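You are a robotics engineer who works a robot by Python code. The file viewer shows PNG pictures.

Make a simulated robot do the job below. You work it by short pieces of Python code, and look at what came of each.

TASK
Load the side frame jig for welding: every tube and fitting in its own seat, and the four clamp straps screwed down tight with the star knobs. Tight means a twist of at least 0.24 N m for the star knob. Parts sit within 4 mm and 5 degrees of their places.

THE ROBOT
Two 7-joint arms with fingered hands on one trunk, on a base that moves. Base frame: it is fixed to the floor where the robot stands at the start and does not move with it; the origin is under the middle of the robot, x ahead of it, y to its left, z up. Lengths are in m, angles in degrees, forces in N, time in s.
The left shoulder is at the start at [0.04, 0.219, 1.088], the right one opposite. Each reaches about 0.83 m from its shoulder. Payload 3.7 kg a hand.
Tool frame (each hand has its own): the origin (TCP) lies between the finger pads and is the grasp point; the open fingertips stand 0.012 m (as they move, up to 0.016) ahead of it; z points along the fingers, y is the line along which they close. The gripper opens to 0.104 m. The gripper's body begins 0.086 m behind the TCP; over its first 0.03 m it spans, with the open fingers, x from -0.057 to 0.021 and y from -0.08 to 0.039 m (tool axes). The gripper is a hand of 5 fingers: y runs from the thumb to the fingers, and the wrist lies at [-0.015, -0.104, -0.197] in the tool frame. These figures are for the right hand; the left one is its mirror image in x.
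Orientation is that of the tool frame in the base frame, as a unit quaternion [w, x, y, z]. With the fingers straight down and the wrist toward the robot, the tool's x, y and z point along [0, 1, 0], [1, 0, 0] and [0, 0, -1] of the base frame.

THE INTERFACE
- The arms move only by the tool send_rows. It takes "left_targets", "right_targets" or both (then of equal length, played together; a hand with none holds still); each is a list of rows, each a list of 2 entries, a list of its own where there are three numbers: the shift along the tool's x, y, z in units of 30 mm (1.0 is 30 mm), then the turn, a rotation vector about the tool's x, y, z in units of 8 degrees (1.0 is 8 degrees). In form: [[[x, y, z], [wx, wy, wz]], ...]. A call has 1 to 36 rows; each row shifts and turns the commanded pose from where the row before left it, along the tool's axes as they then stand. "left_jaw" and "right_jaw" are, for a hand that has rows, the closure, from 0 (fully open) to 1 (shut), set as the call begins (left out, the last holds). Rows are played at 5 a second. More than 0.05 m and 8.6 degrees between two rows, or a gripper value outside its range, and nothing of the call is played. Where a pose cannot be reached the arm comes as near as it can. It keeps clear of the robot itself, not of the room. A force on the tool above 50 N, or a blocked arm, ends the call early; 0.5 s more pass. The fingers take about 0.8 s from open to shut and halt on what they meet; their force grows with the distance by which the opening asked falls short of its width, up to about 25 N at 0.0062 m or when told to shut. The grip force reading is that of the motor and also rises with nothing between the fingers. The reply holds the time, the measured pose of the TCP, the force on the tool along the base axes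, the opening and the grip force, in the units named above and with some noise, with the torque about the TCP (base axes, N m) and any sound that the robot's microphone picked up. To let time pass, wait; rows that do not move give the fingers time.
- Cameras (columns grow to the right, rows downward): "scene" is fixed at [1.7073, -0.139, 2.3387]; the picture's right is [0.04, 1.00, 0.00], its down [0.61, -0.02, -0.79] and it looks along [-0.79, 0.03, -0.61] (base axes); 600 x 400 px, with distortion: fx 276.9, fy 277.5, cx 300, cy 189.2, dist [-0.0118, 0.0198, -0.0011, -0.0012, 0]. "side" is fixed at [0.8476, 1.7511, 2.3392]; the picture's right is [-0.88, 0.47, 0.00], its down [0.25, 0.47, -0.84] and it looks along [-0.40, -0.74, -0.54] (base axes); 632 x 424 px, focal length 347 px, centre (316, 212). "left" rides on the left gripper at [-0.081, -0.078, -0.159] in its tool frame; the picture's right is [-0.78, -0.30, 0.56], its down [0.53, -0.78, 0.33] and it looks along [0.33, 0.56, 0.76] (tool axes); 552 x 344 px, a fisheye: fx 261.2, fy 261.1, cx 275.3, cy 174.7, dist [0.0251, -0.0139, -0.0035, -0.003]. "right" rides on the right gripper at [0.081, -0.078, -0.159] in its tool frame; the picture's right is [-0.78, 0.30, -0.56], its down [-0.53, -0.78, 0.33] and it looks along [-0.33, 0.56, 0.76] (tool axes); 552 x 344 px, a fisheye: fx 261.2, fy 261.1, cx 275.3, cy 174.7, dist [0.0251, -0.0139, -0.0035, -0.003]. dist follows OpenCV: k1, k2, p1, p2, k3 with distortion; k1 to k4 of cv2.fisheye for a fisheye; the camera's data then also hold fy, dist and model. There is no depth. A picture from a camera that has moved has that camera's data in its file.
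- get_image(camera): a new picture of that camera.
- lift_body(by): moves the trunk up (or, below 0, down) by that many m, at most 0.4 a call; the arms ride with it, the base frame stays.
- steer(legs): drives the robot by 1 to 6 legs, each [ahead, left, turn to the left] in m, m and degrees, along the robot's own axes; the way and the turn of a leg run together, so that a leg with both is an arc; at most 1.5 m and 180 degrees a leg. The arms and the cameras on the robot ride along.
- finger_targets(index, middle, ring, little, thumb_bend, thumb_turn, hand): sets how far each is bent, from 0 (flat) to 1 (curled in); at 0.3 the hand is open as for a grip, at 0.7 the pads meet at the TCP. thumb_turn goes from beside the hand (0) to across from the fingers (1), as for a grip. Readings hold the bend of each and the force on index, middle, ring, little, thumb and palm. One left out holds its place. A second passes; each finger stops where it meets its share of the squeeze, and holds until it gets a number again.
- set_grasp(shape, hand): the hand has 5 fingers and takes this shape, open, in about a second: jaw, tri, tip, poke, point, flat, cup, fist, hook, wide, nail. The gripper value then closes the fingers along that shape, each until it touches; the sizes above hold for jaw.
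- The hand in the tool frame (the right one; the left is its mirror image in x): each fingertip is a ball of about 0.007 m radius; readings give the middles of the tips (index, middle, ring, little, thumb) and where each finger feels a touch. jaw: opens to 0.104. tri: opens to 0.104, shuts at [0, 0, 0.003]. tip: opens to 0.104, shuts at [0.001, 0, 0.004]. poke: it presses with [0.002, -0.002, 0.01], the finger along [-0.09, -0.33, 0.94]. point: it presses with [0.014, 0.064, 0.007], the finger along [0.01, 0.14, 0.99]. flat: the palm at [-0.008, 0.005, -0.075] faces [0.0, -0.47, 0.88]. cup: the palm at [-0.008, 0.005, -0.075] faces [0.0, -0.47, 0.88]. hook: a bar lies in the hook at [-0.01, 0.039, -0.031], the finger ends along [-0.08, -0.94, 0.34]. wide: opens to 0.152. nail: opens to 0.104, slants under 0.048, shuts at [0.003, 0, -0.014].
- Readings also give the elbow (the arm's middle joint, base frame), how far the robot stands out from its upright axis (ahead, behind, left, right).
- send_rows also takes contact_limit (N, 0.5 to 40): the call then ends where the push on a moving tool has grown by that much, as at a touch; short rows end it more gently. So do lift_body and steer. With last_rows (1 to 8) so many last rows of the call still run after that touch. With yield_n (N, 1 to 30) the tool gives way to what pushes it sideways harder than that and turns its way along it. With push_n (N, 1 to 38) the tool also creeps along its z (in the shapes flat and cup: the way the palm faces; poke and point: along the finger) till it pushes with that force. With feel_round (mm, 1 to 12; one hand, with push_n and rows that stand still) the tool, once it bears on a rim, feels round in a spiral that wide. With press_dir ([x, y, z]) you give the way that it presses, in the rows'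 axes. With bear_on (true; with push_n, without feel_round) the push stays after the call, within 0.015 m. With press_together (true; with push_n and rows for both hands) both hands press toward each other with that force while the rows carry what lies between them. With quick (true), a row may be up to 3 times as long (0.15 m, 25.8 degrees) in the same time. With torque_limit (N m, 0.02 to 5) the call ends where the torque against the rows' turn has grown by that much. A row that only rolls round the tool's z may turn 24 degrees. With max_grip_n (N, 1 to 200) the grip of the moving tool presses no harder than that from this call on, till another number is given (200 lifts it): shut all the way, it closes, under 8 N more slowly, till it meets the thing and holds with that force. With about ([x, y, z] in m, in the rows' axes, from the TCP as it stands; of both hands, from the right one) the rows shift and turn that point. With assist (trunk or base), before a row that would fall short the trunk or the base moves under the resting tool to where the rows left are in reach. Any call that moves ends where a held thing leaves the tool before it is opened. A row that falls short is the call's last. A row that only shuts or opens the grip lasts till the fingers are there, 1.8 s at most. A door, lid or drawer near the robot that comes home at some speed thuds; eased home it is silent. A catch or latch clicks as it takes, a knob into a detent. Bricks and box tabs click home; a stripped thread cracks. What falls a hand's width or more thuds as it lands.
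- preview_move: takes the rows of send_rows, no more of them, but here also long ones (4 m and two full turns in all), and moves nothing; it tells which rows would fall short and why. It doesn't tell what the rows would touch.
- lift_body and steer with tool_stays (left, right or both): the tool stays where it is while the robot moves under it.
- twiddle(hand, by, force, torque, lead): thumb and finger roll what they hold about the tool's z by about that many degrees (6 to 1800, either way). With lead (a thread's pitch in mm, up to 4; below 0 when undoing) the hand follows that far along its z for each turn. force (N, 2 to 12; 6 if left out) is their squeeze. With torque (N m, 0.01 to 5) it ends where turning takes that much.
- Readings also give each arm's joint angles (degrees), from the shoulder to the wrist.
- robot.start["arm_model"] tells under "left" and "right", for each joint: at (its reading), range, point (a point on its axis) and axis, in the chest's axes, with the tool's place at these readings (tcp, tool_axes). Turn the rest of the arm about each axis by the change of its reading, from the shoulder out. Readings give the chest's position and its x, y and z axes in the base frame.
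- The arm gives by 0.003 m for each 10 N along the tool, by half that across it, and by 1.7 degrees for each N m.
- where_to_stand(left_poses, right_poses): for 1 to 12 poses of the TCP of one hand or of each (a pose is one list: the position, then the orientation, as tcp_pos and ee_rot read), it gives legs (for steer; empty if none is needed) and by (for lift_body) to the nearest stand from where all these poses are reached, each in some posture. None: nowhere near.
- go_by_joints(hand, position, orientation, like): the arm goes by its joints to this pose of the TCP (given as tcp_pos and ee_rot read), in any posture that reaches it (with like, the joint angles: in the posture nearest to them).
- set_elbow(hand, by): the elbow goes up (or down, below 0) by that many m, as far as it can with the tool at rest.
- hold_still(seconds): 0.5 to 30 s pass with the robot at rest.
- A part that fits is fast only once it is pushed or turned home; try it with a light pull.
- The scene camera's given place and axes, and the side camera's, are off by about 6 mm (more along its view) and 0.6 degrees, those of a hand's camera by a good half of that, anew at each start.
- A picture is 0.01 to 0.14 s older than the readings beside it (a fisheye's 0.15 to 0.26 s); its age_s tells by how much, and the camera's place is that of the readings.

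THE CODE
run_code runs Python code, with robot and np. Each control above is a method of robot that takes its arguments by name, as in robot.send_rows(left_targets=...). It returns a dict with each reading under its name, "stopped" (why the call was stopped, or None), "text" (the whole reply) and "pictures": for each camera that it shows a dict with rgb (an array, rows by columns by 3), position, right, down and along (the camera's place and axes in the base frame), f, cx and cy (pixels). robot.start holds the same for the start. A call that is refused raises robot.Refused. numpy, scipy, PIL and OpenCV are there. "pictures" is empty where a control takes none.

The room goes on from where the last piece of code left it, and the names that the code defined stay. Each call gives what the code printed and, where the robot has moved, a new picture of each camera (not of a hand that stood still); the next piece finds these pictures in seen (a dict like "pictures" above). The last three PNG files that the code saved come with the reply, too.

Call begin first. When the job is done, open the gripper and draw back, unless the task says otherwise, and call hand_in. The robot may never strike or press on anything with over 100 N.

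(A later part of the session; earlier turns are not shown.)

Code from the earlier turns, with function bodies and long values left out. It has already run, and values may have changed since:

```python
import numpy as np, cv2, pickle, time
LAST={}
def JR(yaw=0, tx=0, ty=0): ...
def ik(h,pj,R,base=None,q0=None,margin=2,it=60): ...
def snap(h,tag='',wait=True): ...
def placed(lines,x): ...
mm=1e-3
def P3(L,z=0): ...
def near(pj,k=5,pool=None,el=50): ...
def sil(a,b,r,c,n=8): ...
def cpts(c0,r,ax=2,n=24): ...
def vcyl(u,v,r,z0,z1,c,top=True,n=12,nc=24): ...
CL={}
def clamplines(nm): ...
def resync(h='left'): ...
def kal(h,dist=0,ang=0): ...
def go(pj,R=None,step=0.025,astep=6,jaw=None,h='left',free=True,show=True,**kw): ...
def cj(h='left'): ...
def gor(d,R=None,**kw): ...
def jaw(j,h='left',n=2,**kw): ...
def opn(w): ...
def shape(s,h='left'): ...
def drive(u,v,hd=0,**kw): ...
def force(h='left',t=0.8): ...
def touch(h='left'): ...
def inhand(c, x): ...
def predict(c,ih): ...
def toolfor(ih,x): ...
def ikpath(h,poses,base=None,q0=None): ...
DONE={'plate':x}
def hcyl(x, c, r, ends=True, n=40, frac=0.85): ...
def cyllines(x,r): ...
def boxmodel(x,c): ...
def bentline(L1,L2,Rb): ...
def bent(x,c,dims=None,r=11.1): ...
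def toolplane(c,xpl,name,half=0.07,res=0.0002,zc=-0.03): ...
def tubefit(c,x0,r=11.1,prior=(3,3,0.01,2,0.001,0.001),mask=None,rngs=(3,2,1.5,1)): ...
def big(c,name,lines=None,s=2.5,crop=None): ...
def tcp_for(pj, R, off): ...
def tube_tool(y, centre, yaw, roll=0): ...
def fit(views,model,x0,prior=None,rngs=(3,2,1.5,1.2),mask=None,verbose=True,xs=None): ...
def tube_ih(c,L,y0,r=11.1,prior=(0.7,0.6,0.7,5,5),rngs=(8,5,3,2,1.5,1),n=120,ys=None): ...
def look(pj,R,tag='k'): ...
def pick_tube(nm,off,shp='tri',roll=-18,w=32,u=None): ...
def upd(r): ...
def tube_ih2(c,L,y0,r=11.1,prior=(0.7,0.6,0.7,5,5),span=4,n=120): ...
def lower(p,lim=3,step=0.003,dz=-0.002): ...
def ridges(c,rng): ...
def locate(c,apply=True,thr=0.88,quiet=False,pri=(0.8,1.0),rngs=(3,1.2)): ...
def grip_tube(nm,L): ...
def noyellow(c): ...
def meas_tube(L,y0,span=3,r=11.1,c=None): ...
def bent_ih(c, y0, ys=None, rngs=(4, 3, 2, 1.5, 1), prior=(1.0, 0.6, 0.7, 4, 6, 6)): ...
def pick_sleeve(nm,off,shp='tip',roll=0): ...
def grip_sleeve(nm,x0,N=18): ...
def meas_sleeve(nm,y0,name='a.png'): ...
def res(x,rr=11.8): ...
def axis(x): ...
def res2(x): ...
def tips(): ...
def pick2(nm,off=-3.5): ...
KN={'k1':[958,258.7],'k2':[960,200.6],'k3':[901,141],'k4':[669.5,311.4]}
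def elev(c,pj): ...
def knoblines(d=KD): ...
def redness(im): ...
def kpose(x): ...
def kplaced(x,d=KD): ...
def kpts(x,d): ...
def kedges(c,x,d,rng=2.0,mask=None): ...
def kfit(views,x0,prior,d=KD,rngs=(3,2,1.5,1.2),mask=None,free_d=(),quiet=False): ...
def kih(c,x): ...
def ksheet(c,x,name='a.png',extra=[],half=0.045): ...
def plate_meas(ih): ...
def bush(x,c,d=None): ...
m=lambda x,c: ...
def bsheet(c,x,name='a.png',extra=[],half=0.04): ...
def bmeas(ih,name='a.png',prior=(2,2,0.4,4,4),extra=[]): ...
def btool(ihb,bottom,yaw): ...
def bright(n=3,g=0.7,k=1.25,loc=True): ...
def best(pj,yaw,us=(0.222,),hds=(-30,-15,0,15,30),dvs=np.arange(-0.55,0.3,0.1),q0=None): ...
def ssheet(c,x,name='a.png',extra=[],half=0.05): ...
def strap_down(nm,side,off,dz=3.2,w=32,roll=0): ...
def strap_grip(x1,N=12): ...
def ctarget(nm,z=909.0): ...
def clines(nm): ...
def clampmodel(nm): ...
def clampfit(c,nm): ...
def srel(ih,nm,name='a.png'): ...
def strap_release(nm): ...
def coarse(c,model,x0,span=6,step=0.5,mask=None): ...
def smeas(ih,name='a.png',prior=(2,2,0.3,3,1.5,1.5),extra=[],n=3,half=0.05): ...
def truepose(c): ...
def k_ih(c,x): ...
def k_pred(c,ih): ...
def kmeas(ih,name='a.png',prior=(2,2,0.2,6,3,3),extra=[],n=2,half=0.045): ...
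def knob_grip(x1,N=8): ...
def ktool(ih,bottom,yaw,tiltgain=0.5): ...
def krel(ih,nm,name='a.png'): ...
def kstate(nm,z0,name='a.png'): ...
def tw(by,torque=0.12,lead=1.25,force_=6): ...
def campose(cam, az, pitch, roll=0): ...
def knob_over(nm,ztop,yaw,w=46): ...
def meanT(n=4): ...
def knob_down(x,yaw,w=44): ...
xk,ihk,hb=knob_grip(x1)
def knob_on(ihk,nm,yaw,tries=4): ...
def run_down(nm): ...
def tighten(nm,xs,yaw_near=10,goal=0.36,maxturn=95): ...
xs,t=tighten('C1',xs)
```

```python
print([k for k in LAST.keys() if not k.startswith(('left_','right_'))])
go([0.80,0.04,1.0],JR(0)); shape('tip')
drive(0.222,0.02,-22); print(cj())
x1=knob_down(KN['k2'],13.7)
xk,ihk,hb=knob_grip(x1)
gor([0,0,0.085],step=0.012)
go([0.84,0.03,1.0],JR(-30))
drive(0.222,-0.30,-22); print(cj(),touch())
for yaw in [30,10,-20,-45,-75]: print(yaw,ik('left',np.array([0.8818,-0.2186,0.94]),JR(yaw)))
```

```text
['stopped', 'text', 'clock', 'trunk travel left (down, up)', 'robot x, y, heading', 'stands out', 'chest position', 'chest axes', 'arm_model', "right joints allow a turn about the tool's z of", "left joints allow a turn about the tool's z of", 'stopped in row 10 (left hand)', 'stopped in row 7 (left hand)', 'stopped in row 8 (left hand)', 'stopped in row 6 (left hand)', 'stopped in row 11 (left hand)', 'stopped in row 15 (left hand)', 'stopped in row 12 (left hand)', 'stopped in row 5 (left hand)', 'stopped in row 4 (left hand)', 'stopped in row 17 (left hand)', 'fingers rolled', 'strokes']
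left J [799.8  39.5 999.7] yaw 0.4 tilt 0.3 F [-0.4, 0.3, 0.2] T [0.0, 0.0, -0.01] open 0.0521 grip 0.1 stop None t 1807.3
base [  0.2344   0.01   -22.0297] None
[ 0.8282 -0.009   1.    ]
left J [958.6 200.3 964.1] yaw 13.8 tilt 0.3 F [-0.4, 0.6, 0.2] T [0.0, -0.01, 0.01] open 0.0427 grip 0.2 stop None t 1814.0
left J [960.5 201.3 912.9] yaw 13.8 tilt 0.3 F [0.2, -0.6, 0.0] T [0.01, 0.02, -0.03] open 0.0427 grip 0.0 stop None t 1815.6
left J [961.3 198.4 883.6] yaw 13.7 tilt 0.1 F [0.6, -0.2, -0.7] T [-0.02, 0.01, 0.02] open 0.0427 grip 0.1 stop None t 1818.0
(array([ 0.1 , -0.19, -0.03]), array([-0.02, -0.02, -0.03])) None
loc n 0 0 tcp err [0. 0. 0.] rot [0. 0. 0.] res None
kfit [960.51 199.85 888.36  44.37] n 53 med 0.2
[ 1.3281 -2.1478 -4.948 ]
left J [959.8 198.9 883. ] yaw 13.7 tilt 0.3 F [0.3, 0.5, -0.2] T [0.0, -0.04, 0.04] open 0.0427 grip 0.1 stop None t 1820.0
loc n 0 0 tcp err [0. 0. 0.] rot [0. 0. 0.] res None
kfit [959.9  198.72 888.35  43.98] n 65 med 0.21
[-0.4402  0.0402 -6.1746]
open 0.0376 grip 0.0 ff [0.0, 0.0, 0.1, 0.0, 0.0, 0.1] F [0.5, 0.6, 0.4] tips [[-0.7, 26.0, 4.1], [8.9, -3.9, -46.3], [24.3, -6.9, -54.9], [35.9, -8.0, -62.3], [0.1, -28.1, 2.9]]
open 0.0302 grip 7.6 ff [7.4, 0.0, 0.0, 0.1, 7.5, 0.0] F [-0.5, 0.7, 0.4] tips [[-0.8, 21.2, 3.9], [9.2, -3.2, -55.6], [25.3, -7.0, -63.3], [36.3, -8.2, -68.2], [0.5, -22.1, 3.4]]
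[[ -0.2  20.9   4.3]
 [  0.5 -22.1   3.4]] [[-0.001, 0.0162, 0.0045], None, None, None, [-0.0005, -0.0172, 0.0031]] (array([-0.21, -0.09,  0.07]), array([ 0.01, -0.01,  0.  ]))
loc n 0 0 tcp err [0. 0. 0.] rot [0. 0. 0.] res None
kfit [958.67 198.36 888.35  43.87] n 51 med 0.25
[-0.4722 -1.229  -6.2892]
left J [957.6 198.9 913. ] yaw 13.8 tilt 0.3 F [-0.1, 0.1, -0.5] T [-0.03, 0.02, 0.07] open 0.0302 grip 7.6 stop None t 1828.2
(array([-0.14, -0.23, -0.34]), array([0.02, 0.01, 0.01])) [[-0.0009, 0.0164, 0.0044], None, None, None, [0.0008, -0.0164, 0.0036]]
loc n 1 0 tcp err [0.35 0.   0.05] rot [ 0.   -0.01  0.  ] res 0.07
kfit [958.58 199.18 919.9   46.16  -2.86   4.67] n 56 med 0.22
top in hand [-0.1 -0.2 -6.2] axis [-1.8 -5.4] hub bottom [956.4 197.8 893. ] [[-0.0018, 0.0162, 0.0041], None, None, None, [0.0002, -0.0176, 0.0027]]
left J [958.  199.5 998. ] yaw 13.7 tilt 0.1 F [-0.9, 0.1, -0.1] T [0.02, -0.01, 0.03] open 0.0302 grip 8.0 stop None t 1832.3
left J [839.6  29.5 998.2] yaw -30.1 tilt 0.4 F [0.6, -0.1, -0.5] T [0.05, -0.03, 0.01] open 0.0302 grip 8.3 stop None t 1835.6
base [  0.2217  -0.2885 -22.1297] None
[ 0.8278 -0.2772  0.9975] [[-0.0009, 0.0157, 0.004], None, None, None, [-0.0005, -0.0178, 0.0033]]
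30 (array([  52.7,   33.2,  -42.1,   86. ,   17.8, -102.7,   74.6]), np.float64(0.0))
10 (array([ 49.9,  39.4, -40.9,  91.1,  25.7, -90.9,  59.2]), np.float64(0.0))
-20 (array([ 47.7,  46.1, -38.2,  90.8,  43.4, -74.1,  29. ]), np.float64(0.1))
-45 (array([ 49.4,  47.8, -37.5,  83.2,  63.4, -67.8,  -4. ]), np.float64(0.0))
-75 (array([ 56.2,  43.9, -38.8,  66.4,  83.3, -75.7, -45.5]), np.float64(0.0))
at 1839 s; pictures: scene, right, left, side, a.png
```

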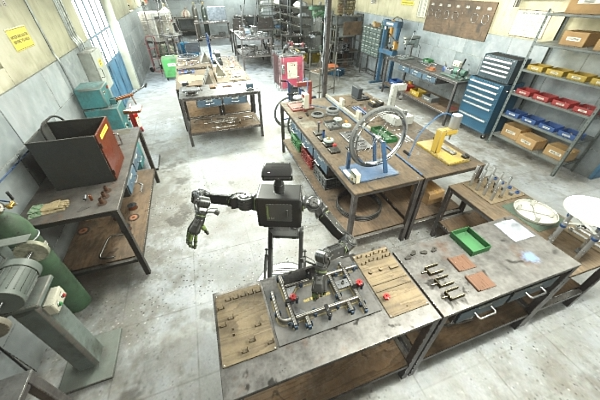

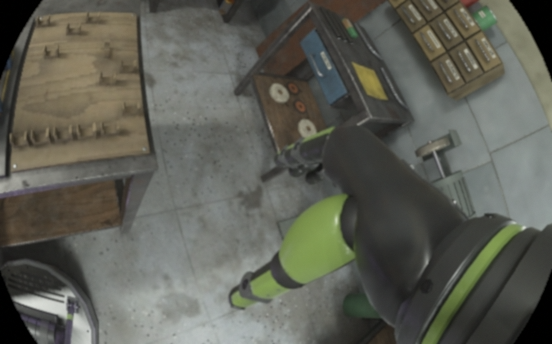

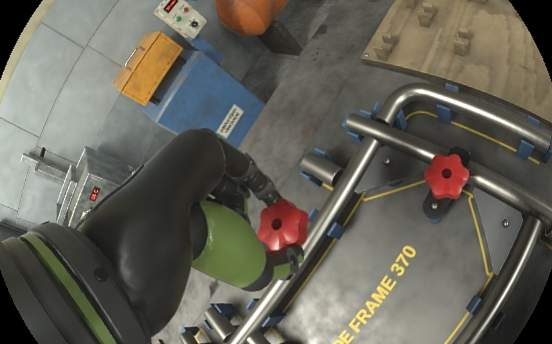

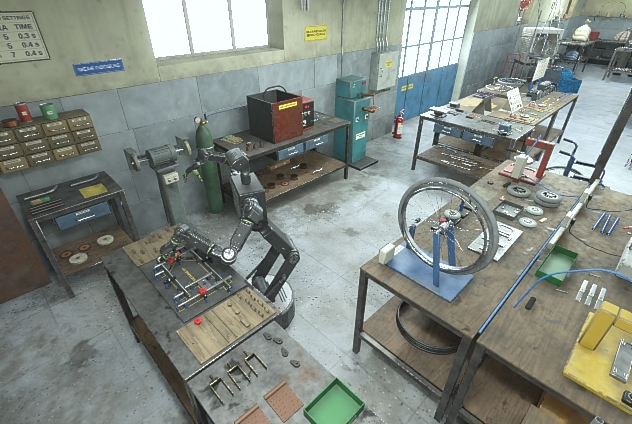

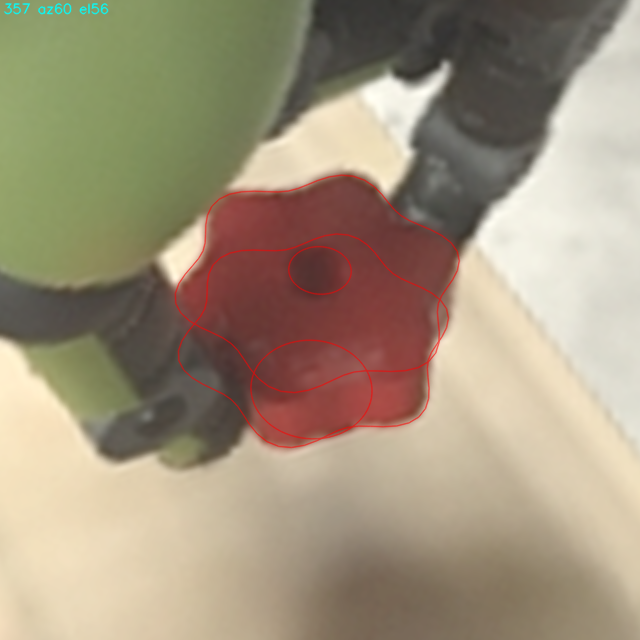

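```python
up=np.array([[np.cos(np.radians(30)),0,0],[0,0,0],[0,0,0]])
c=snap('left','g'); x0=k_pred(c,ihk); x0[4:]=0; ih0=k_ih(c,x0); ih0=(np.array([-0.1,-0.3,-5.7])*mm,ih0[1])
xk,ihk,hb=kmeas(ih0)
ok,xk=knob_on(ihk,'C2',-30)
```

```text
loc n 55 4 tcp err [ 0.26  1.07 -0.06] rot [0.02 0.   0.02] res 0.02
kfit [ 827.38 -275.6  1004.64    0.9     0.47    1.5 ] n 87 med 0.17
top in hand [ 0.2 -0.6 -5.8] axis [-0.5 -1.8] hub bottom [ 826.7 -275.4  977.6] [[-0.0005, 0.0158, 0.0034], None, None, None, [-0.0002, -0.0166, 0.0021]]
left J [ 882.  -219.7  991.9] yaw -29.8 tilt 0.3 F [0.2, -0.9, 0.4] T [0.0, 0.0, 0.0] open 0.0266 grip 8.6 stop None t 1842.8
left J [ 880.2 -218.8  949.3] yaw -29.8 tilt 0.5 F [-0.6, 0.0, 0.1] T [-0.01, 0.03, -0.01] open 0.0266 grip 8.3 stop None t 1845.1
loc n 21 4 tcp err [ 0.35  0.02 -0.73] rot [ 0.03 -0.   -0.  ] res 0.05
kfit [ 881.79 -218.33  955.54    0.42    0.58    2.42] n 87 med 0.12
top in hand [ 0.4 -0.3 -5.7] axis [-0.3 -2.2] hub bottom [ 880.7 -218.1  928.6] [[-0.0002, 0.017, 0.0038], None, None, None, [0.0, -0.017, 0.0033]]
fit [0.32 0.55] n 35 med 0.35
HUB - STUD [-1.35  0.16] hub z 928.6 tilt [0.6 2.4]
left J [ 883.4 -218.7  949.3] yaw -29.8 tilt 0.5 F [-0.3, 0.1, 0.0] T [-0.01, 0.01, 0.02] open 0.0266 grip 8.4 stop None t 1846.6
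loc n 20 4 tcp err [-0.06  0.7   0.26] rot [ 0.02  0.01 -0.01] res 0.04
kfit [ 882.89 -218.14  955.26    0.43    0.48    2.46] n 87 med 0.16
top in hand [ 0.4 -0.2 -5.7] axis [-0.4 -2.1] hub bottom [ 881.7 -217.9  928.3] [[-0.0001, 0.0163, 0.0043], None, None, None, [0.0006, -0.0172, 0.0028]]
fit [0.7  0.66] n 30 med 0.43
HUB - STUD [-0.54  0.23] hub z 928.3 tilt [0.5 2.5]
STOPPED: stopped in row 17 (left hand): the force on the tool changed by as much as was asked; the commanded pose now lies on the row's line, as far along as the tool got
left J [ 881.8 -218.8  937.7] yaw -29.8 tilt 0.4 F [-0.1, -1.1, 0.8] T [-0.02, -0.02, -0.01] open 0.0276 grip 8.3 stop stopped in row 17 (left hand): the force on the tool changed by as much as was asked; the commanded pose now lies on the row's line, as far along as the tool got t 1851.6
(array([-1.12, -1.37,  0.62]), array([-0.02, -0.07,  0.  ]))
loc n 22 4 tcp err [-0.65 -0.22  0.84] rot [-0.01  0.01 -0.01] res 0.08
kfit [ 881.4  -218.89  944.69    2.05    0.41    1.27] n 86 med 0.09
top in hand [-0.1 -1.  -5.8] axis [ 0.  -1.1] hub bottom [ 880.8 -218.7  917.7] [[0.0001, 0.016, 0.0043], None, None, None, [0.0007, -0.0172, 0.0035]]
fit [0.54 1.01] n 29 med 0.54
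HUB - STUD [-1.35 -0.8 ] hub z 917.7 tilt [0.4 1.3]
ON THE STUD
at 1853 s; pictures: scene, left, side, b.png, a.png
```

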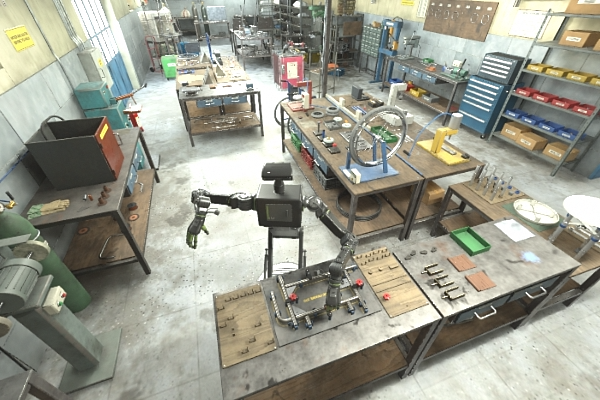

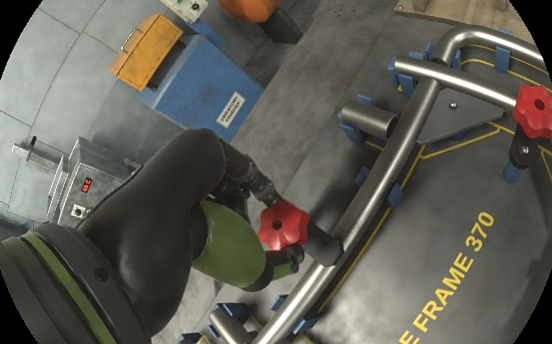

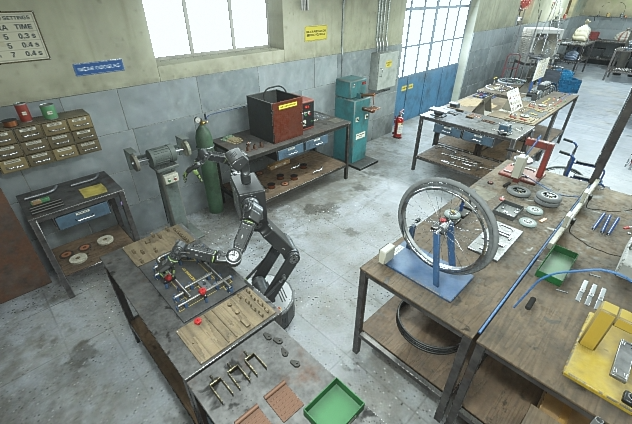

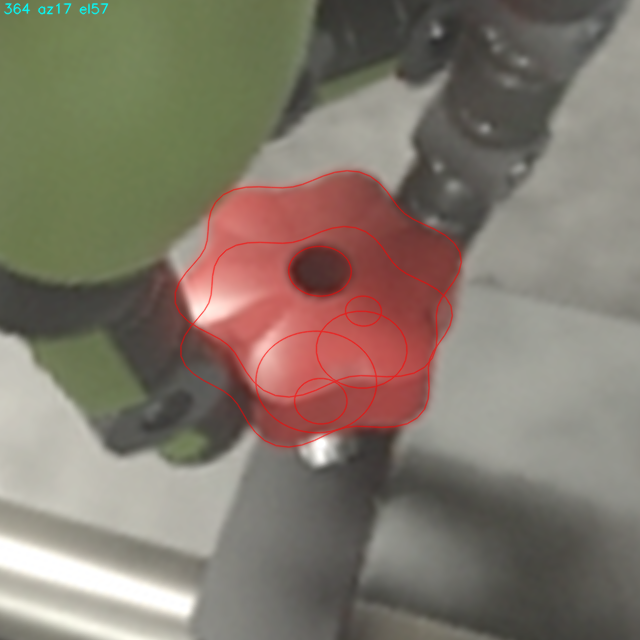

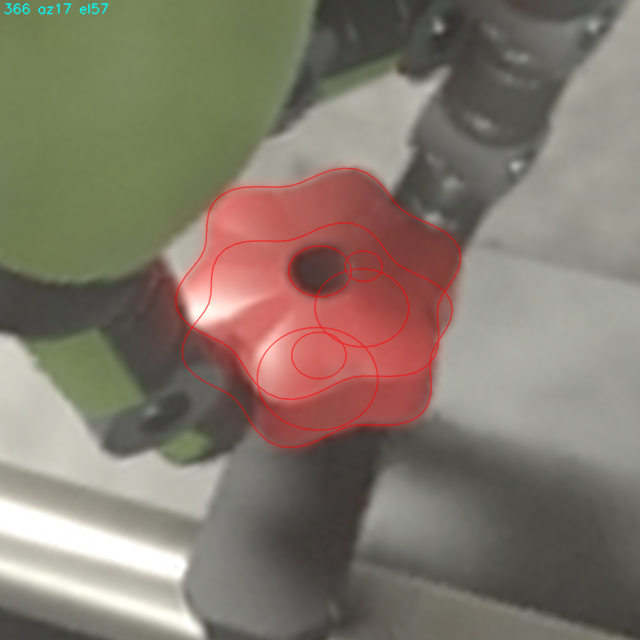

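```python
xs,d=run_down('C2')
```

```text
stopped None clock: 1893.3 ['fingers rolled: 718.0', 'strokes: 20'] tcp [ 881.9 -218.5  935.1] T [0.0, -0.01, 0.01]
loc n 20 4 tcp err [0.24 0.18 0.57] rot [ 0.01 -0.   -0.  ] res 0.06
knob [ 881.72 -218.6   940.23  -24.54   -0.25    0.17] 87 in hand [ 0.2 -1.  -4.2]
stopped the twist at the wrist rose to the torque asked for clock: 1916.5 ['fingers rolled: 382.0', 'strokes: 10', 'stopped: the twist at the wrist rose to the torque asked for'] tcp [ 883.7 -218.6  934.5] T [0.02, 0.03, 0.01]
loc n 12 4 tcp err [0.32 0.21 0.7 ] rot [-0.   -0.01 -0.  ] res 0.1
knob [ 881.74 -218.82  939.03  -27.98   -0.28    0.28] 89 in hand [-0.1 -1.  -4.3]
at 1917 s; pictures: scene, left, side, a.png
```

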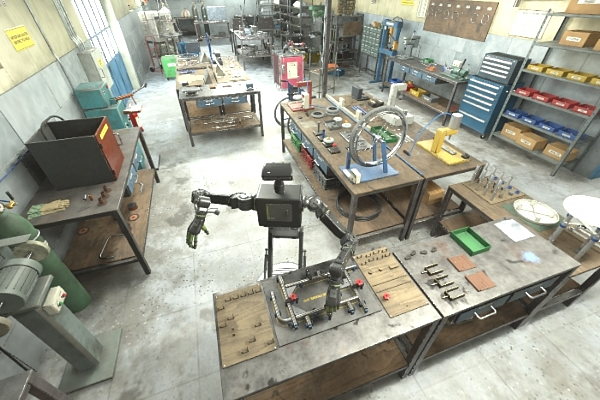

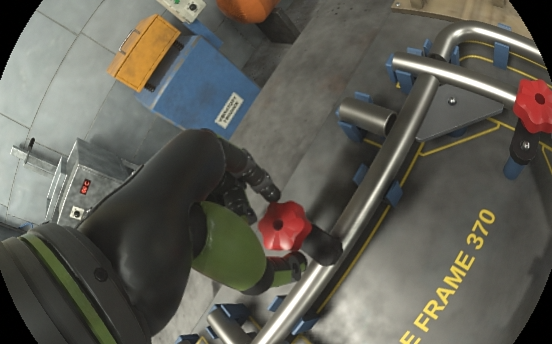

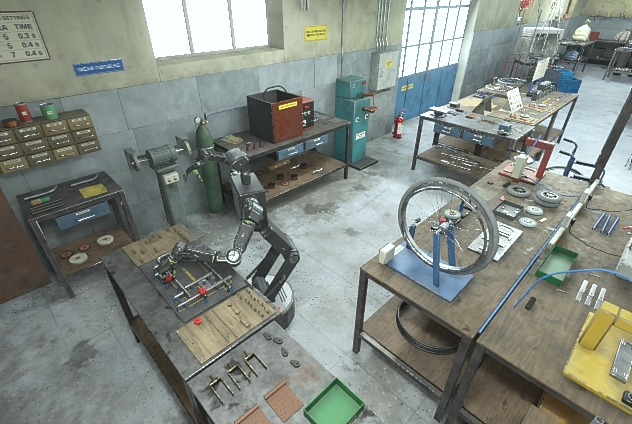

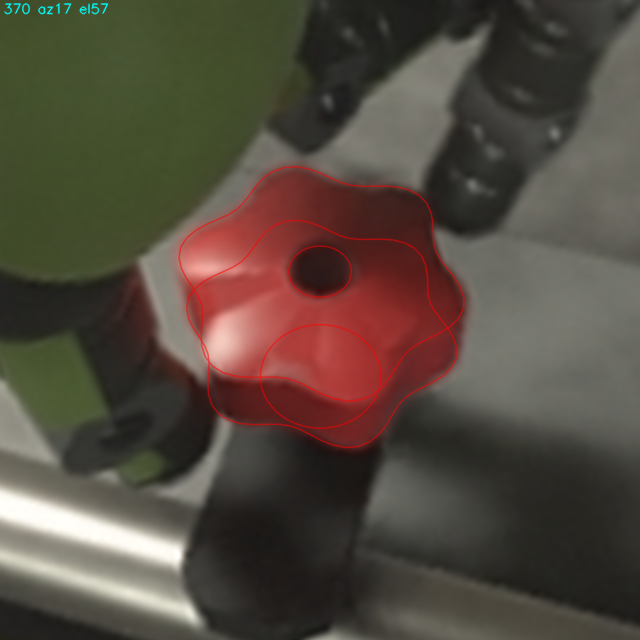

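```python
def kphase(nm,ph):
    st=CL[nm][1]; c=snap('left','g'); x=kfit([c],[st[0],st[1],939,ph,0,0],(1.5,1.5,0.3,10,0.3,0.3),rngs=(4,3,2,1.5,1.2),quiet=True); return x[3]
def tighten(nm,xs,yaw_near=10,goal=0.36,maxturn=95):
    if LAST['left_shape']!='tri':
        gor([0,0,0.03],step=0.006,contact_limit=3); shape('tri')
    yaw=xs[3]+30; yaw+=60*np.round((yaw_near-yaw)/60)
    x,d=knob_over(nm,938.8,yaw,w=48); ph0=x[3]; ph=ph0
    T0,F0=meanT(3)
    jaw(opn(41)); jaw(1.0,max_grip_n=25,n=3); print(touch())
    y0=yaw; T=T0
    while y0-yaw<maxturn:
        t=T[2]-T0[2]; yaw-=(4 if t<0.25 else 2); go(cj(),JR(yaw),astep=2,show=False,free=False); T,F=meanT(3); ph=kphase(nm,ph)
        print('hand',round(y0-yaw),'knob',round(ph0-ph,1),'T',round(T[2]-T0[2],3),'F',np.round(F,1))
        if np.linalg.norm(F)>12: print('side force',F); break
        if T[2]-T0[2]>goal: break
    go(cj(),JR(yaw+5),astep=2,show=False,free=False)
    jaw(opn(40)); jaw(opn(52)); print(touch())
    x,d=kstate(nm,938.8); DONE['k'+nm]=x; print('knob phase',round(ph0,1),'->',round(x[3],1))
    gor([0,0,0.03],step=0.006,contact_limit=3); return x,T[2]-T0[2]
xs,t=tighten('C2',xs,yaw_near=0,goal=0.35,maxturn=60)
```

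```text
left J [ 882.7 -219.1  965.1] yaw -30.3 tilt 0.5 F [0.6, -0.2, 0.3] T [0.02, 0.01, 0.06] open 0.0421 grip 0.0 stop None t 1919.3
left J [ 881.1 -219.   964.2] yaw 2.4 tilt 0.2 F [-0.7, 0.2, -0.4] T [-0.01, 0.0, -0.01] open 0.0473 grip 0.1 stop None t 1922.2
left J [ 882.3 -218.7  934.2] yaw 2.2 tilt 0.2 F [-0.1, -0.5, 0.4] T [0.01, 0.02, 0.02] open 0.0473 grip 0.1 stop None t 1924.6
(array([ 0.13, -0.04,  0.09]), array([ 0.02, -0.02, -0.02])) None
loc n 0 0 tcp err [0. 0. 0.] rot [0. 0. 0.] res None
knob [ 881.57 -219.04  938.6    32.18   -0.39    0.34] 90 in hand [ 0.9 -0.4 -4.1]
open 0.0409 grip 0.2 ff [0.0, 0.0, 0.0, 0.0, 0.0, 0.0] F [0.4, -1.4, 0.0] tips [[-9.0, 26.6, 3.8], [8.8, 27.6, 3.5], [25.6, -7.1, -56.8], [36.2, -8.1, -62.2], [-0.6, -28.2, 3.3]]
open 0.0254 grip 25.3 ff [12.1, 11.2, 0.0, 0.0, 23.6, 0.0] F [-0.8, -0.1, 0.5] tips [[-9.3, 21.2, 4.0], [8.8, 21.1, 4.4], [24.8, -7.8, -63.5], [36.4, -7.7, -68.0], [0.0, -22.5, 2.7]]
[[-0.0089, 0.0172, 0.0036], [0.0079, 0.0158, 0.0043], None, None, [-0.0004, -0.0166, 0.0029]]
hand 4 knob 1.9 T 0.11 F [1.2 1.3 0.1]
hand 8 knob 5.6 T 0.133 F [ 1.7  0.4 -0.2]
hand 12 knob 8.9 T 0.13 F [0.7 0.6 0.2]
hand 16 knob 13.2 T 0.153 F [ 0.1 -0.7  0.3]
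hand 20 knob 16.7 T 0.187 F [-0.2 -1.6 -0.1]
hand 24 knob 21.3 T 0.213 F [0.2 0.2 0.2]
hand 28 knob 25.2 T 0.21 F [-0.2 -1.6  0.2]
hand 32 knob 28.8 T 0.22 F [-0.8 -1.4  0.1]
hand 36 knob 28.3 T 0.097 F [-2.8 -1.4  0. ]
hand 40 knob 28.2 T 0.177 F [-3.8 -2.5  0.4]
hand 44 knob 31.2 T 0.26 F [-4.2 -2.7  0.3]
hand 46 knob 33.2 T 0.257 F [-4.5 -3.  -0.1]
hand 48 knob 35.5 T 0.26 F [-4.8 -3.4  0.2]
hand 50 knob 37.1 T 0.267 F [-4.5 -3.3  0.1]
hand 52 knob 38.5 T 0.24 F [-4.5 -3.4  0. ]
hand 56 knob 40.4 T 0.297 F [-5.1 -2.7  0.2]
hand 58 knob 42.9 T 0.307 F [-4.6 -3.4  0.5]
hand 60 knob 45.7 T 0.303 F [-5.6 -3.   0.1]
open 0.0412 grip 0.0 ff [0.0, 0.0, 0.0, 0.0, 0.0, 0.0] F [0.3, 0.2, -0.7] tips [[-8.5, 26.3, 4.0], [7.4, 27.6, 3.9], [24.9, -6.8, -56.5], [37.3, -7.4, -63.3], [0.0, -28.3, 2.7]]
open 0.0508 grip 0.2 ff [0.0, 0.0, 0.0, 0.0, 0.0, 0.0] F [0.2, 0.1, 0.6] tips [[-9.0, 32.7, 4.6], [7.1, 32.9, 4.5], [25.0, -7.8, -54.5], [35.9, -9.2, -61.4], [0.3, -33.8, 3.0]]
None
loc n 14 4 tcp err [0.25 0.59 0.66] rot [ 0.01 -0.   -0.02] res 0.12
knob [ 881.54 -218.66  939.08  -13.56    0.17    0.55] 93 in hand [ 3.9  0.9 -4.9]
knob phase 32.2 -> -13.6
left J [ 879.  -220.2  965.5] yaw -52.7 tilt 0.3 F [0.4, 0.1, 0.8] T [-0.06, 0.02, -0.01] open 0.0508 grip 0.0 stop None t 1987.1
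at 1987 s; pictures: scene, left, side, a.png
```

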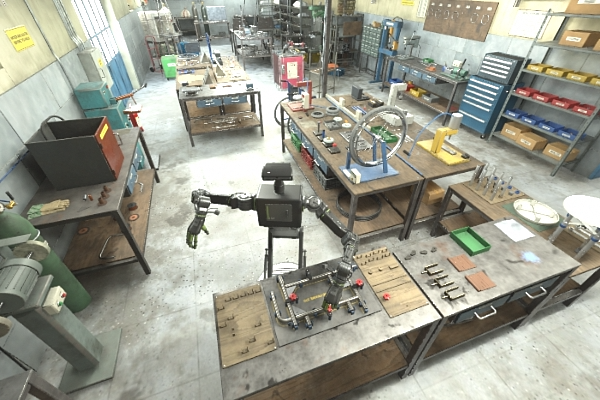

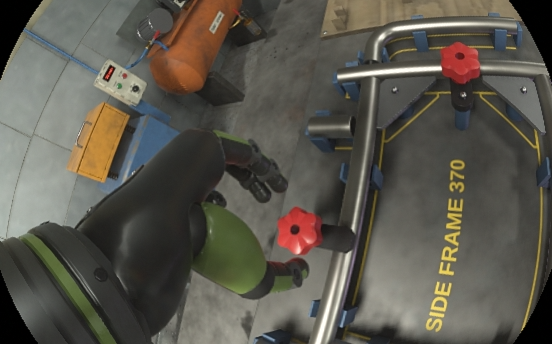

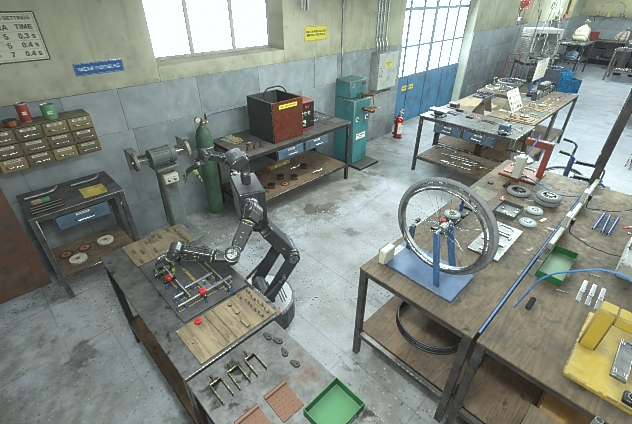

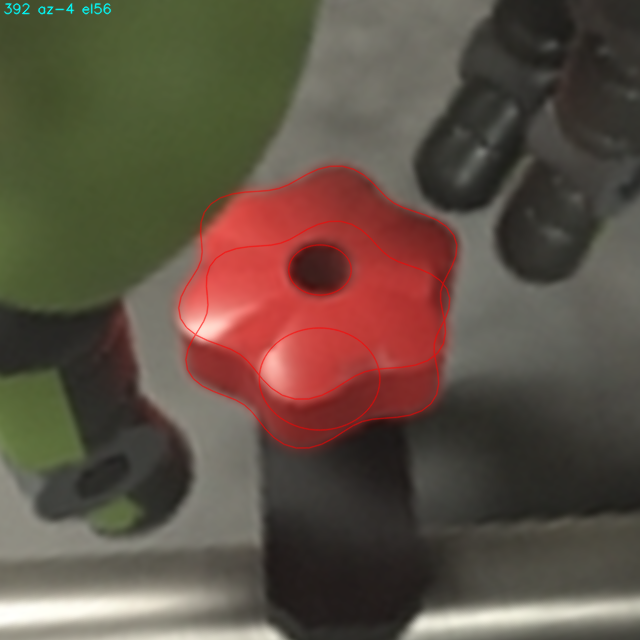

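```python
xs,t=tighten('C2',xs,yaw_near=10,goal=0.355,maxturn=50)
```

```text
left J [ 880.9 -219.9  963.6] yaw 16.4 tilt 0.4 F [1.2, -1.2, 0.0] T [0.0, -0.03, 0.01] open 0.0477 grip 0.1 stop None t 1990.2
left J [ 882.2 -218.8  935.7] yaw 16.1 tilt 0.2 F [0.1, 0.3, 0.6] T [-0.04, -0.02, -0.02] open 0.0477 grip 0.1 stop None t 1992.5
(array([-0.13, -0.08, -0.13]), array([-0.01, -0.02,  0.02])) None
loc n 27 0 tcp err [ 1.12 -0.9   0.06] rot [-0.01 -0.03 -0.01] res 0.02
knob [ 881.82 -218.19  937.74  -13.17   -0.48    0.4 ] 84 in hand [ 0.7 -0.6 -3.1]
open 0.0416 grip 0.0 ff [0.1, 0.0, 0.0, 0.1, 0.1, 0.0] F [0.1, 0.1, 0.1] tips [[-8.9, 28.2, 3.9], [8.1, 26.6, 3.5], [25.0, -7.8, -54.5], [35.6, -8.1, -60.3], [0.1, -28.5, 3.8]]
open 0.0253 grip 25.1 ff [12.2, 11.5, 0.0, 0.0, 24.1, 0.1] F [0.5, -1.7, 0.1] tips [[-7.1, 19.3, 4.0], [9.4, 20.4, 4.0], [24.5, -4.7, -65.1], [36.4, -4.8, -70.3], [-0.5, -21.7, 3.1]]
[[-0.0082, 0.0164, 0.0042], [0.009, 0.0158, 0.0038], None, None, [-0.0004, -0.0165, 0.0031]]
hand 4 knob 0.6 T 0.143 F [ 0.5 -0.3  2.5]
hand 8 knob 1.3 T 0.33 F [ 0.7 -0.7  2.5]
hand 10 knob 6.2 T 0.387 F [ 0.4 -1.   2.3]
open 0.0401 grip 0.1 ff [0.1, 0.0, 0.0, 0.0, 0.1, 0.0] F [0.0, -0.1, -0.1] tips [[-8.9, 27.4, 4.2], [9.6, 28.9, 4.4], [25.6, -7.0, -56.6], [36.0, -8.0, -62.1], [0.3, -28.4, 2.7]]
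open 0.0499 grip 0.2 ff [0.0, 0.0, 0.0, 0.0, 0.0, 0.1] F [0.2, -0.6, 0.1] tips [[-8.9, 33.2, 4.6], [8.6, 33.2, 3.6], [25.6, -7.0, -56.6], [36.9, -8.4, -61.7], [0.2, -33.7, 2.3]]
None
loc n 5 0 tcp err [ 0.85 -0.    0.07] rot [ 0.   -0.02 -0.  ] res 0.02
knob [ 881.92 -218.49  938.23  -18.3    -0.31    0.63] 84 in hand [ 1.8 -0.4 -3.2]
knob phase -13.2 -> -18.3
left J [ 882.9 -219.5  964. ] yaw 11.4 tilt 0.3 F [-0.4, 0.2, 0.4] T [-0.01, 0.02, 0.01] open 0.0499 grip 0.1 stop None t 2014.7
at 2015 s; pictures: scene, left, side, a.png
```

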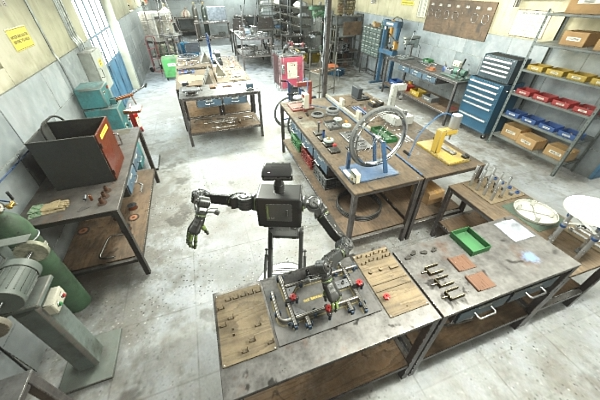

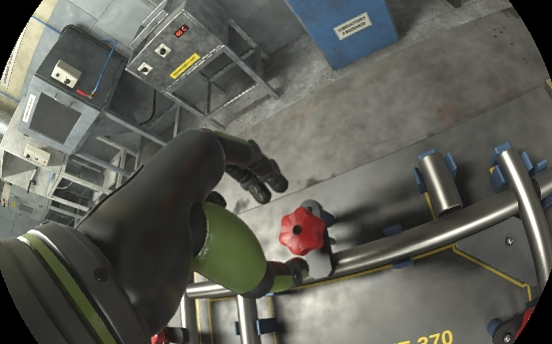

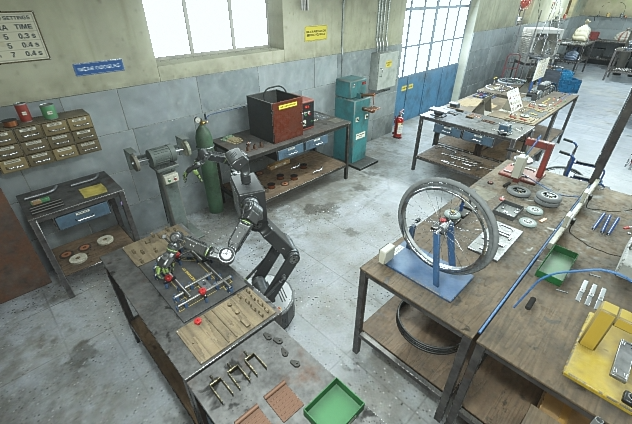

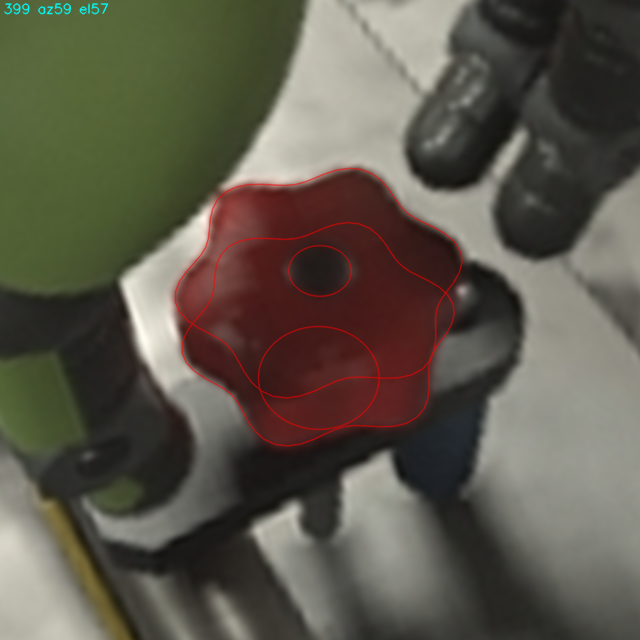

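```python
go([0.83,-0.24,1.0],JR(-10)); shape('tip')
drive(0.222,0.0,-22); print(cj())
x1=knob_down(KN['k3'],-28.7)
xk,ihk,hb=knob_grip(x1)
gor([0,0,0.085],step=0.012)
go([0.68,-0.07,1.0],JR(-60))
drive(0.21,0.0,0); drive(0.19,-0.36,0); print(cj(),touch())
for yaw in [30,10,-20,-45,-75,-100]: print(yaw,ik('left',np.array([0.6258,-0.2388,0.94]),JR(yaw)))
```

```text
left J [ 829.3 -240.   999.4] yaw -9.9 tilt 0.3 F [0.6, 0.6, -0.2] T [-0.01, 0.02, 0.0] open 0.0499 grip 0.1 stop None t 2016.3
base [  0.224   -0.0068 -22.1297] None
[0.8277 0.0445 1.0002]
left J [901.4 144.7 964.6] yaw -28.3 tilt 0.2 F [0.0, 0.3, 0.3] T [-0.01, -0.01, 0.0] open 0.0428 grip 0.0 stop None t 2022.3
left J [902.5 141.6 914.8] yaw -28.8 tilt 0.2 F [0.0, 0.8, 0.8] T [0.03, 0.0, -0.03] open 0.0428 grip 0.0 stop None t 2024.5
left J [900.6 141.2 883.4] yaw -28.8 tilt 0.2 F [-0.6, 0.2, -0.1] T [0.01, 0.02, -0.02] open 0.0428 grip 0.0 stop None t 2027.0
(array([-0.29,  0.03,  0.2 ]), array([-0.02,  0.03, -0.03])) None
loc n 66 0 tcp err [ 0.26  0.3  -0.3 ] rot [-0.01  0.01  0.03] res 0.03
kfit [901.02 141.52 888.41  61.37] n 80 med 0.17
[ 0.1708 -0.3143 -4.1745]
open 0.0373 grip 0.0 ff [0.1, 0.0, 0.0, 0.1, 0.1, 0.0] F [0.5, 0.2, 1.2] tips [[0.3, 26.0, 3.4], [8.7, -3.6, -46.8], [25.2, -7.0, -55.1], [35.7, -8.0, -61.2], [0.4, -26.6, 2.3]]
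open 0.0298 grip 8.4 ff [7.8, 0.0, 0.0, 0.1, 7.7, 0.0] F [-0.4, 0.3, -0.5] tips [[-0.9, 20.6, 4.1], [9.4, -4.2, -55.2], [25.3, -7.2, -62.9], [36.5, -7.0, -68.2], [0.1, -23.7, 3.1]]
[[ -0.9  20.6   4.1]
 [  0.1 -23.7   3.1]] [[-0.0007, 0.0155, 0.004], None, None, None, [-0.0001, -0.017, 0.0031]] (array([-0.08,  0.18, -0.1 ]), array([ 0.03, -0.02,  0.  ]))
loc n 66 0 tcp err [ 0.3   0.26 -0.25] rot [-0.01  0.01  0.03] res 0.03
kfit [900.37 141.38 888.41  61.45] n 77 med 0.17
[-0.2334 -0.8519 -4.3327]
left J [901.  142.3 914. ] yaw -28.8 tilt 0.2 F [0.0, -0.2, 0.9] T [0.02, 0.01, 0.0] open 0.0293 grip 7.7 stop None t 2035.9
(array([-0.06, -0.14, -0.22]), array([-0.04,  0.  ,  0.01])) [[-0.0005, 0.0161, 0.0042], None, None, None, [0.0004, -0.0178, 0.003]]
loc n 72 0 tcp err [-0.24  1.29 -0.27] rot [0.   0.02 0.02] res 0.03
kfit [900.53 140.63 918.58  61.47  -0.11   0.68] n 76 med 0.1
top in hand [ 0.  -0.6 -4.4] axis [-0.5 -0.4] hub bottom [900.2 140.6 891.6] [[-0.0006, 0.0158, 0.0037], None, None, None, [0.0004, -0.0185, 0.0026]]
left J [900.8 140.5 998.4] yaw -28.8 tilt 0.1 F [0.7, 0.4, -0.3] T [0.01, 0.02, -0.04] open 0.0295 grip 8.6 stop None t 2040.0
left J [ 680.   -70.8 1000.5] yaw -60.3 tilt 0.2 F [-0.6, 0.3, -0.4] T [0.0, 0.01, 0.03] open 0.028 grip 8.8 stop None t 2044.0
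base [ 0.2059 -0.0026 -0.1297] None
base [ 0.1885 -0.3609 -0.5297] None
[ 0.6423 -0.254   1.0015] [[0.0001, 0.0155, 0.0038], None, None, None, [0.0, -0.0172, 0.0026]]
30 (array([  65.7,   32.6,  -77.3,  121.7,   36.1, -113. ,  105.2]), np.float64(0.0))
10 (array([  42.5,   30.8,  -51. ,  126. ,   21.1, -109. ,   67.5]), np.float64(0.0))
-20 (array([ 40.4,  40.2, -45.9, 126.2,  37.5, -87.5,  40.6]), np.float64(0.0))
-45 (array([ 40.9,  44.1, -43. , 120.4,  56.4, -75.9,  11.7]), np.float64(0.0))
-75 (array([ 45.7,  43.2, -43.9, 108.8,  79.5, -76.3, -25.7]), np.float64(0.0))
-100 (array([ 51.1,  38.3, -46.3,  97.4,  91.7, -86.6, -52.7]), np.float64(0.0))
at 2050 s; pictures: scene, right, left, side, a.png
```

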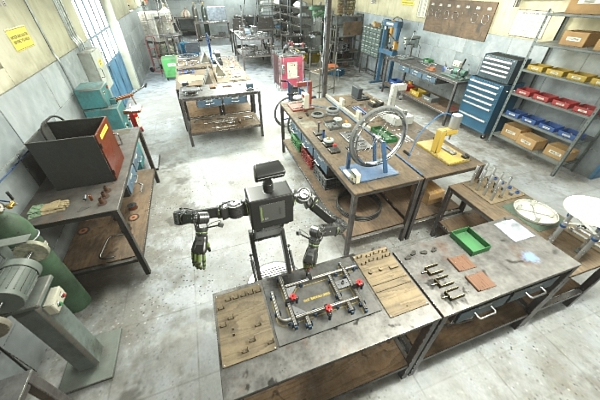

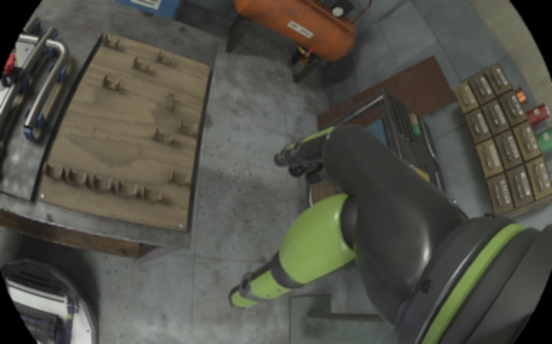

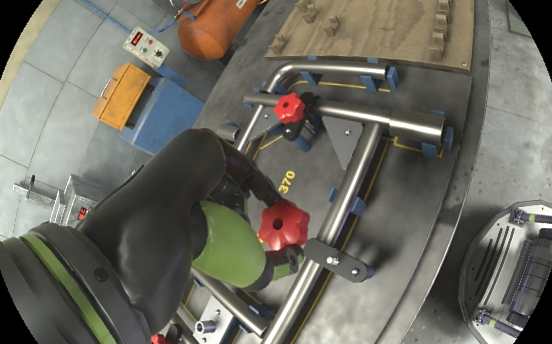

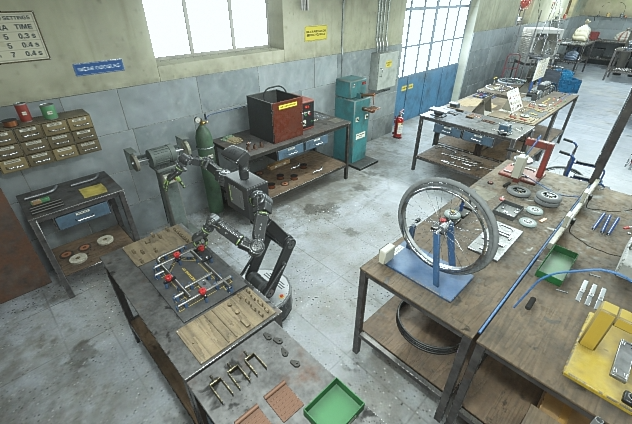

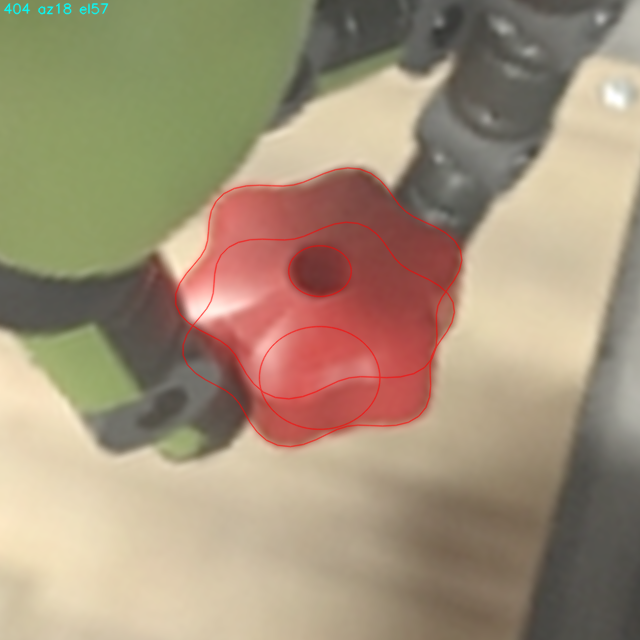

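```python
ok,xk=knob_on(ihk,'C3',-85)
```

```text
left J [ 624.3 -239.9  991.4] yaw -84.9 tilt 0.5 F [0.6, 0.7, -0.9] T [-0.02, -0.01, 0.04] open 0.0293 grip 7.7 stop None t 2052.0
left J [ 626.3 -239.2  949.5] yaw -85.4 tilt 0.0 F [0.3, -0.6, -0.7] T [0.0, -0.02, -0.01] open 0.0288 grip 8.0 stop None t 2054.3
loc n 0 0 tcp err [0. 0. 0.] rot [0. 0. 0.] res None
kfit [ 625.99 -239.24  953.98    5.83    0.17    0.26] n 85 med 0.15
top in hand [-0.2 -0.6 -4.6] axis [-0.5 -0.3] hub bottom [ 625.9 -239.2  927. ] [[-0.0003, 0.0161, 0.0044], None, None, None, [0.0, -0.0178, 0.0026]]
fit [-0.1  -0.76] n 50 med 0.21
HUB - STUD [0.15 0.16] hub z 927.0 tilt [0.2 0.3]
STOPPED: stopped in row 13 (left hand): the force on the tool changed by as much as was asked; the commanded pose now lies on the row's line, as far along as the tool got
left J [ 625.4 -240.2  937.8] yaw -85.4 tilt 0.1 F [-1.0, 1.3, 0.1] T [0.0, 0.0, -0.02] open 0.0293 grip 8.0 stop stopped in row 13 (left hand): the force on the tool changed by as much as was asked; the commanded pose now lies on the row's line, as far along as the tool got t 2058.4
(array([-1.68,  0.71, -0.25]), array([ 0.03, -0.01,  0.02]))
loc n 0 0 tcp err [0. 0. 0.] rot [0. 0. 0.] res None
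kfit [ 625.64 -239.36  945.37    5.1     0.89    0.17] n 84 med 0.18
top in hand [-0.3 -0.8 -4.7] axis [-0.3 -0.9] hub bottom [ 625.6 -238.9  918.4] [[0.0003, 0.0152, 0.0046], None, None, None, [0.0004, -0.0187, 0.0028]]
fit [ 0.26 -0.66] n 56 med 0.15
HUB - STUD [-0.41  0.3 ] hub z 918.4 tilt [0.9 0.2]
ON THE STUD
at 2060 s; pictures: scene, left, side, b.png, a.png
```

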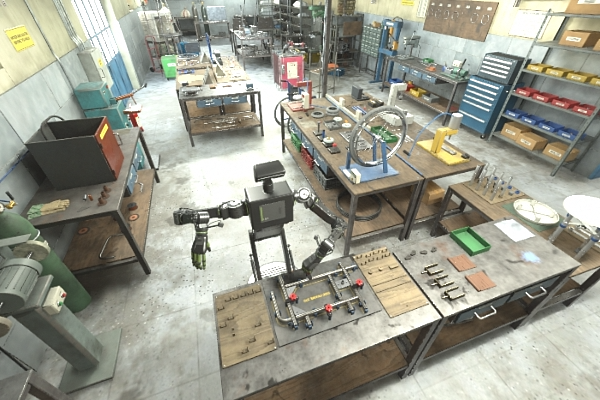

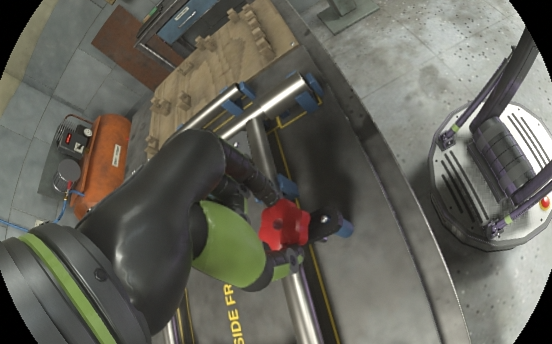

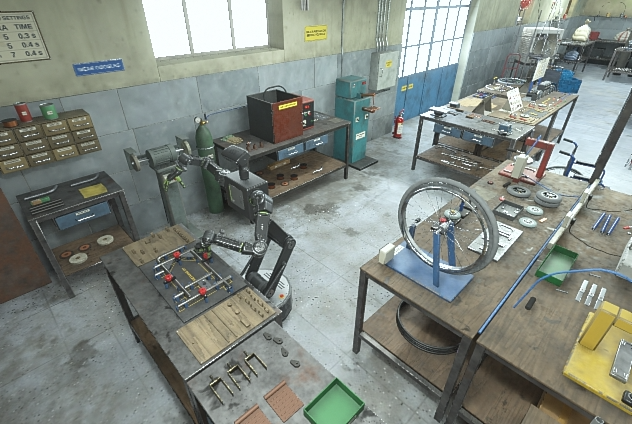

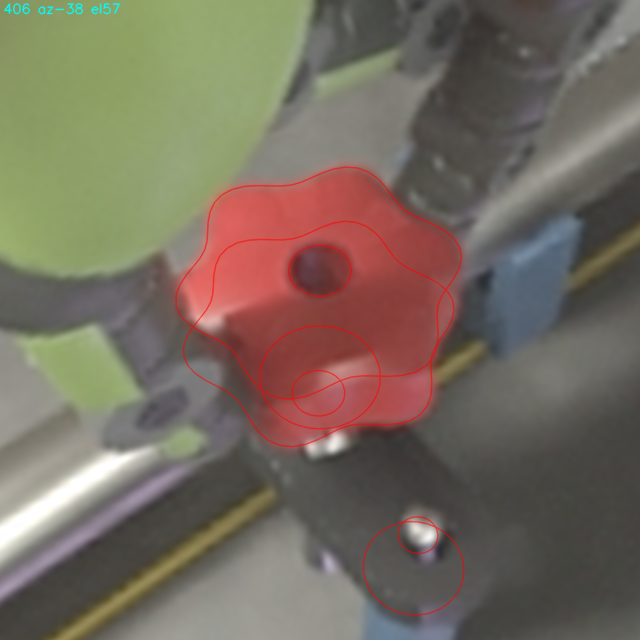

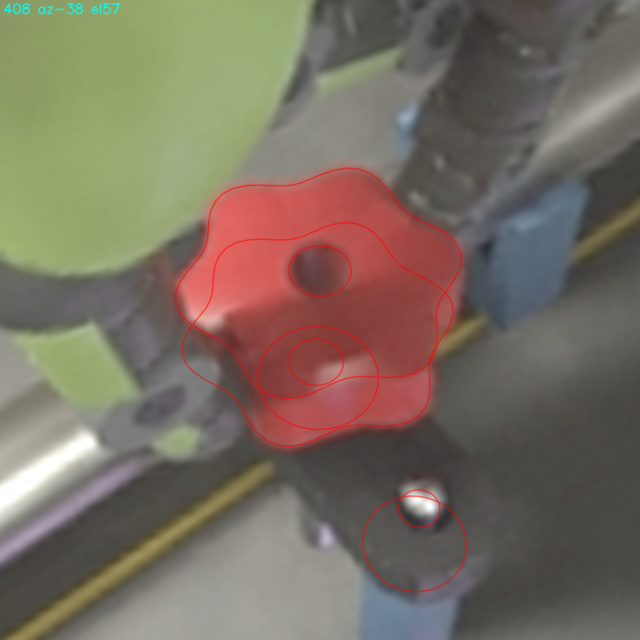

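```python
gor([-0.0008,0.0004,-0.003],step=0.001,contact_limit=2.5,free=False); print(force())
xs,d=run_down('C3')
```

```text
STOPPED: stopped in row 5 (left hand): the force on the tool changed by as much as was asked; the commanded pose now lies on the row's line, as far along as the tool got
left J [ 625.3 -240.3  937.7] yaw -85.4 tilt 0.0 F [-0.7, 0.9, 0.9] T [0.02, 0.0, 0.01] open 0.0296 grip 8.0 stop stopped in row 5 (left hand): the force on the tool changed by as much as was asked; the commanded pose now lies on the row's line, as far along as the tool got t 2061.8
(array([-0.62,  1.48,  1.1 ]), array([-0.01,  0.  , -0.03]))
stopped None clock: 2104.4 ['fingers rolled: 720.0', 'strokes: 21'] tcp [ 626.5 -240.3  937.4] T [0.01, 0.01, -0.01]
loc n 6 0 tcp err [ 0.29 -0.    0.13] rot [ 0.   -0.01 -0.  ] res 0.02
knob [ 625.67 -237.46  940.71   -2.51    0.55    0.55] 93 in hand [-1.  -1.7 -4.9]
stopped the twist at the wrist rose to the torque asked for clock: 2153.1 ['fingers rolled: 545.0', 'strokes: 17', 'stopped: the twist at the wrist rose to the torque asked for'] tcp [ 625.4 -241.2  933.3] T [-0.01, 0.01, 0.03]
loc n 15 0 tcp err [ 0.02 -0.    0.01] rot [ 0.   -0.   -0.01] res 0.03
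knob [ 625.61 -237.92  938.92    1.51    0.73    0.2 ] 81 in hand [-1.1 -2.3 -6. ]
at 2154 s; pictures: scene, left, side, a.png
```

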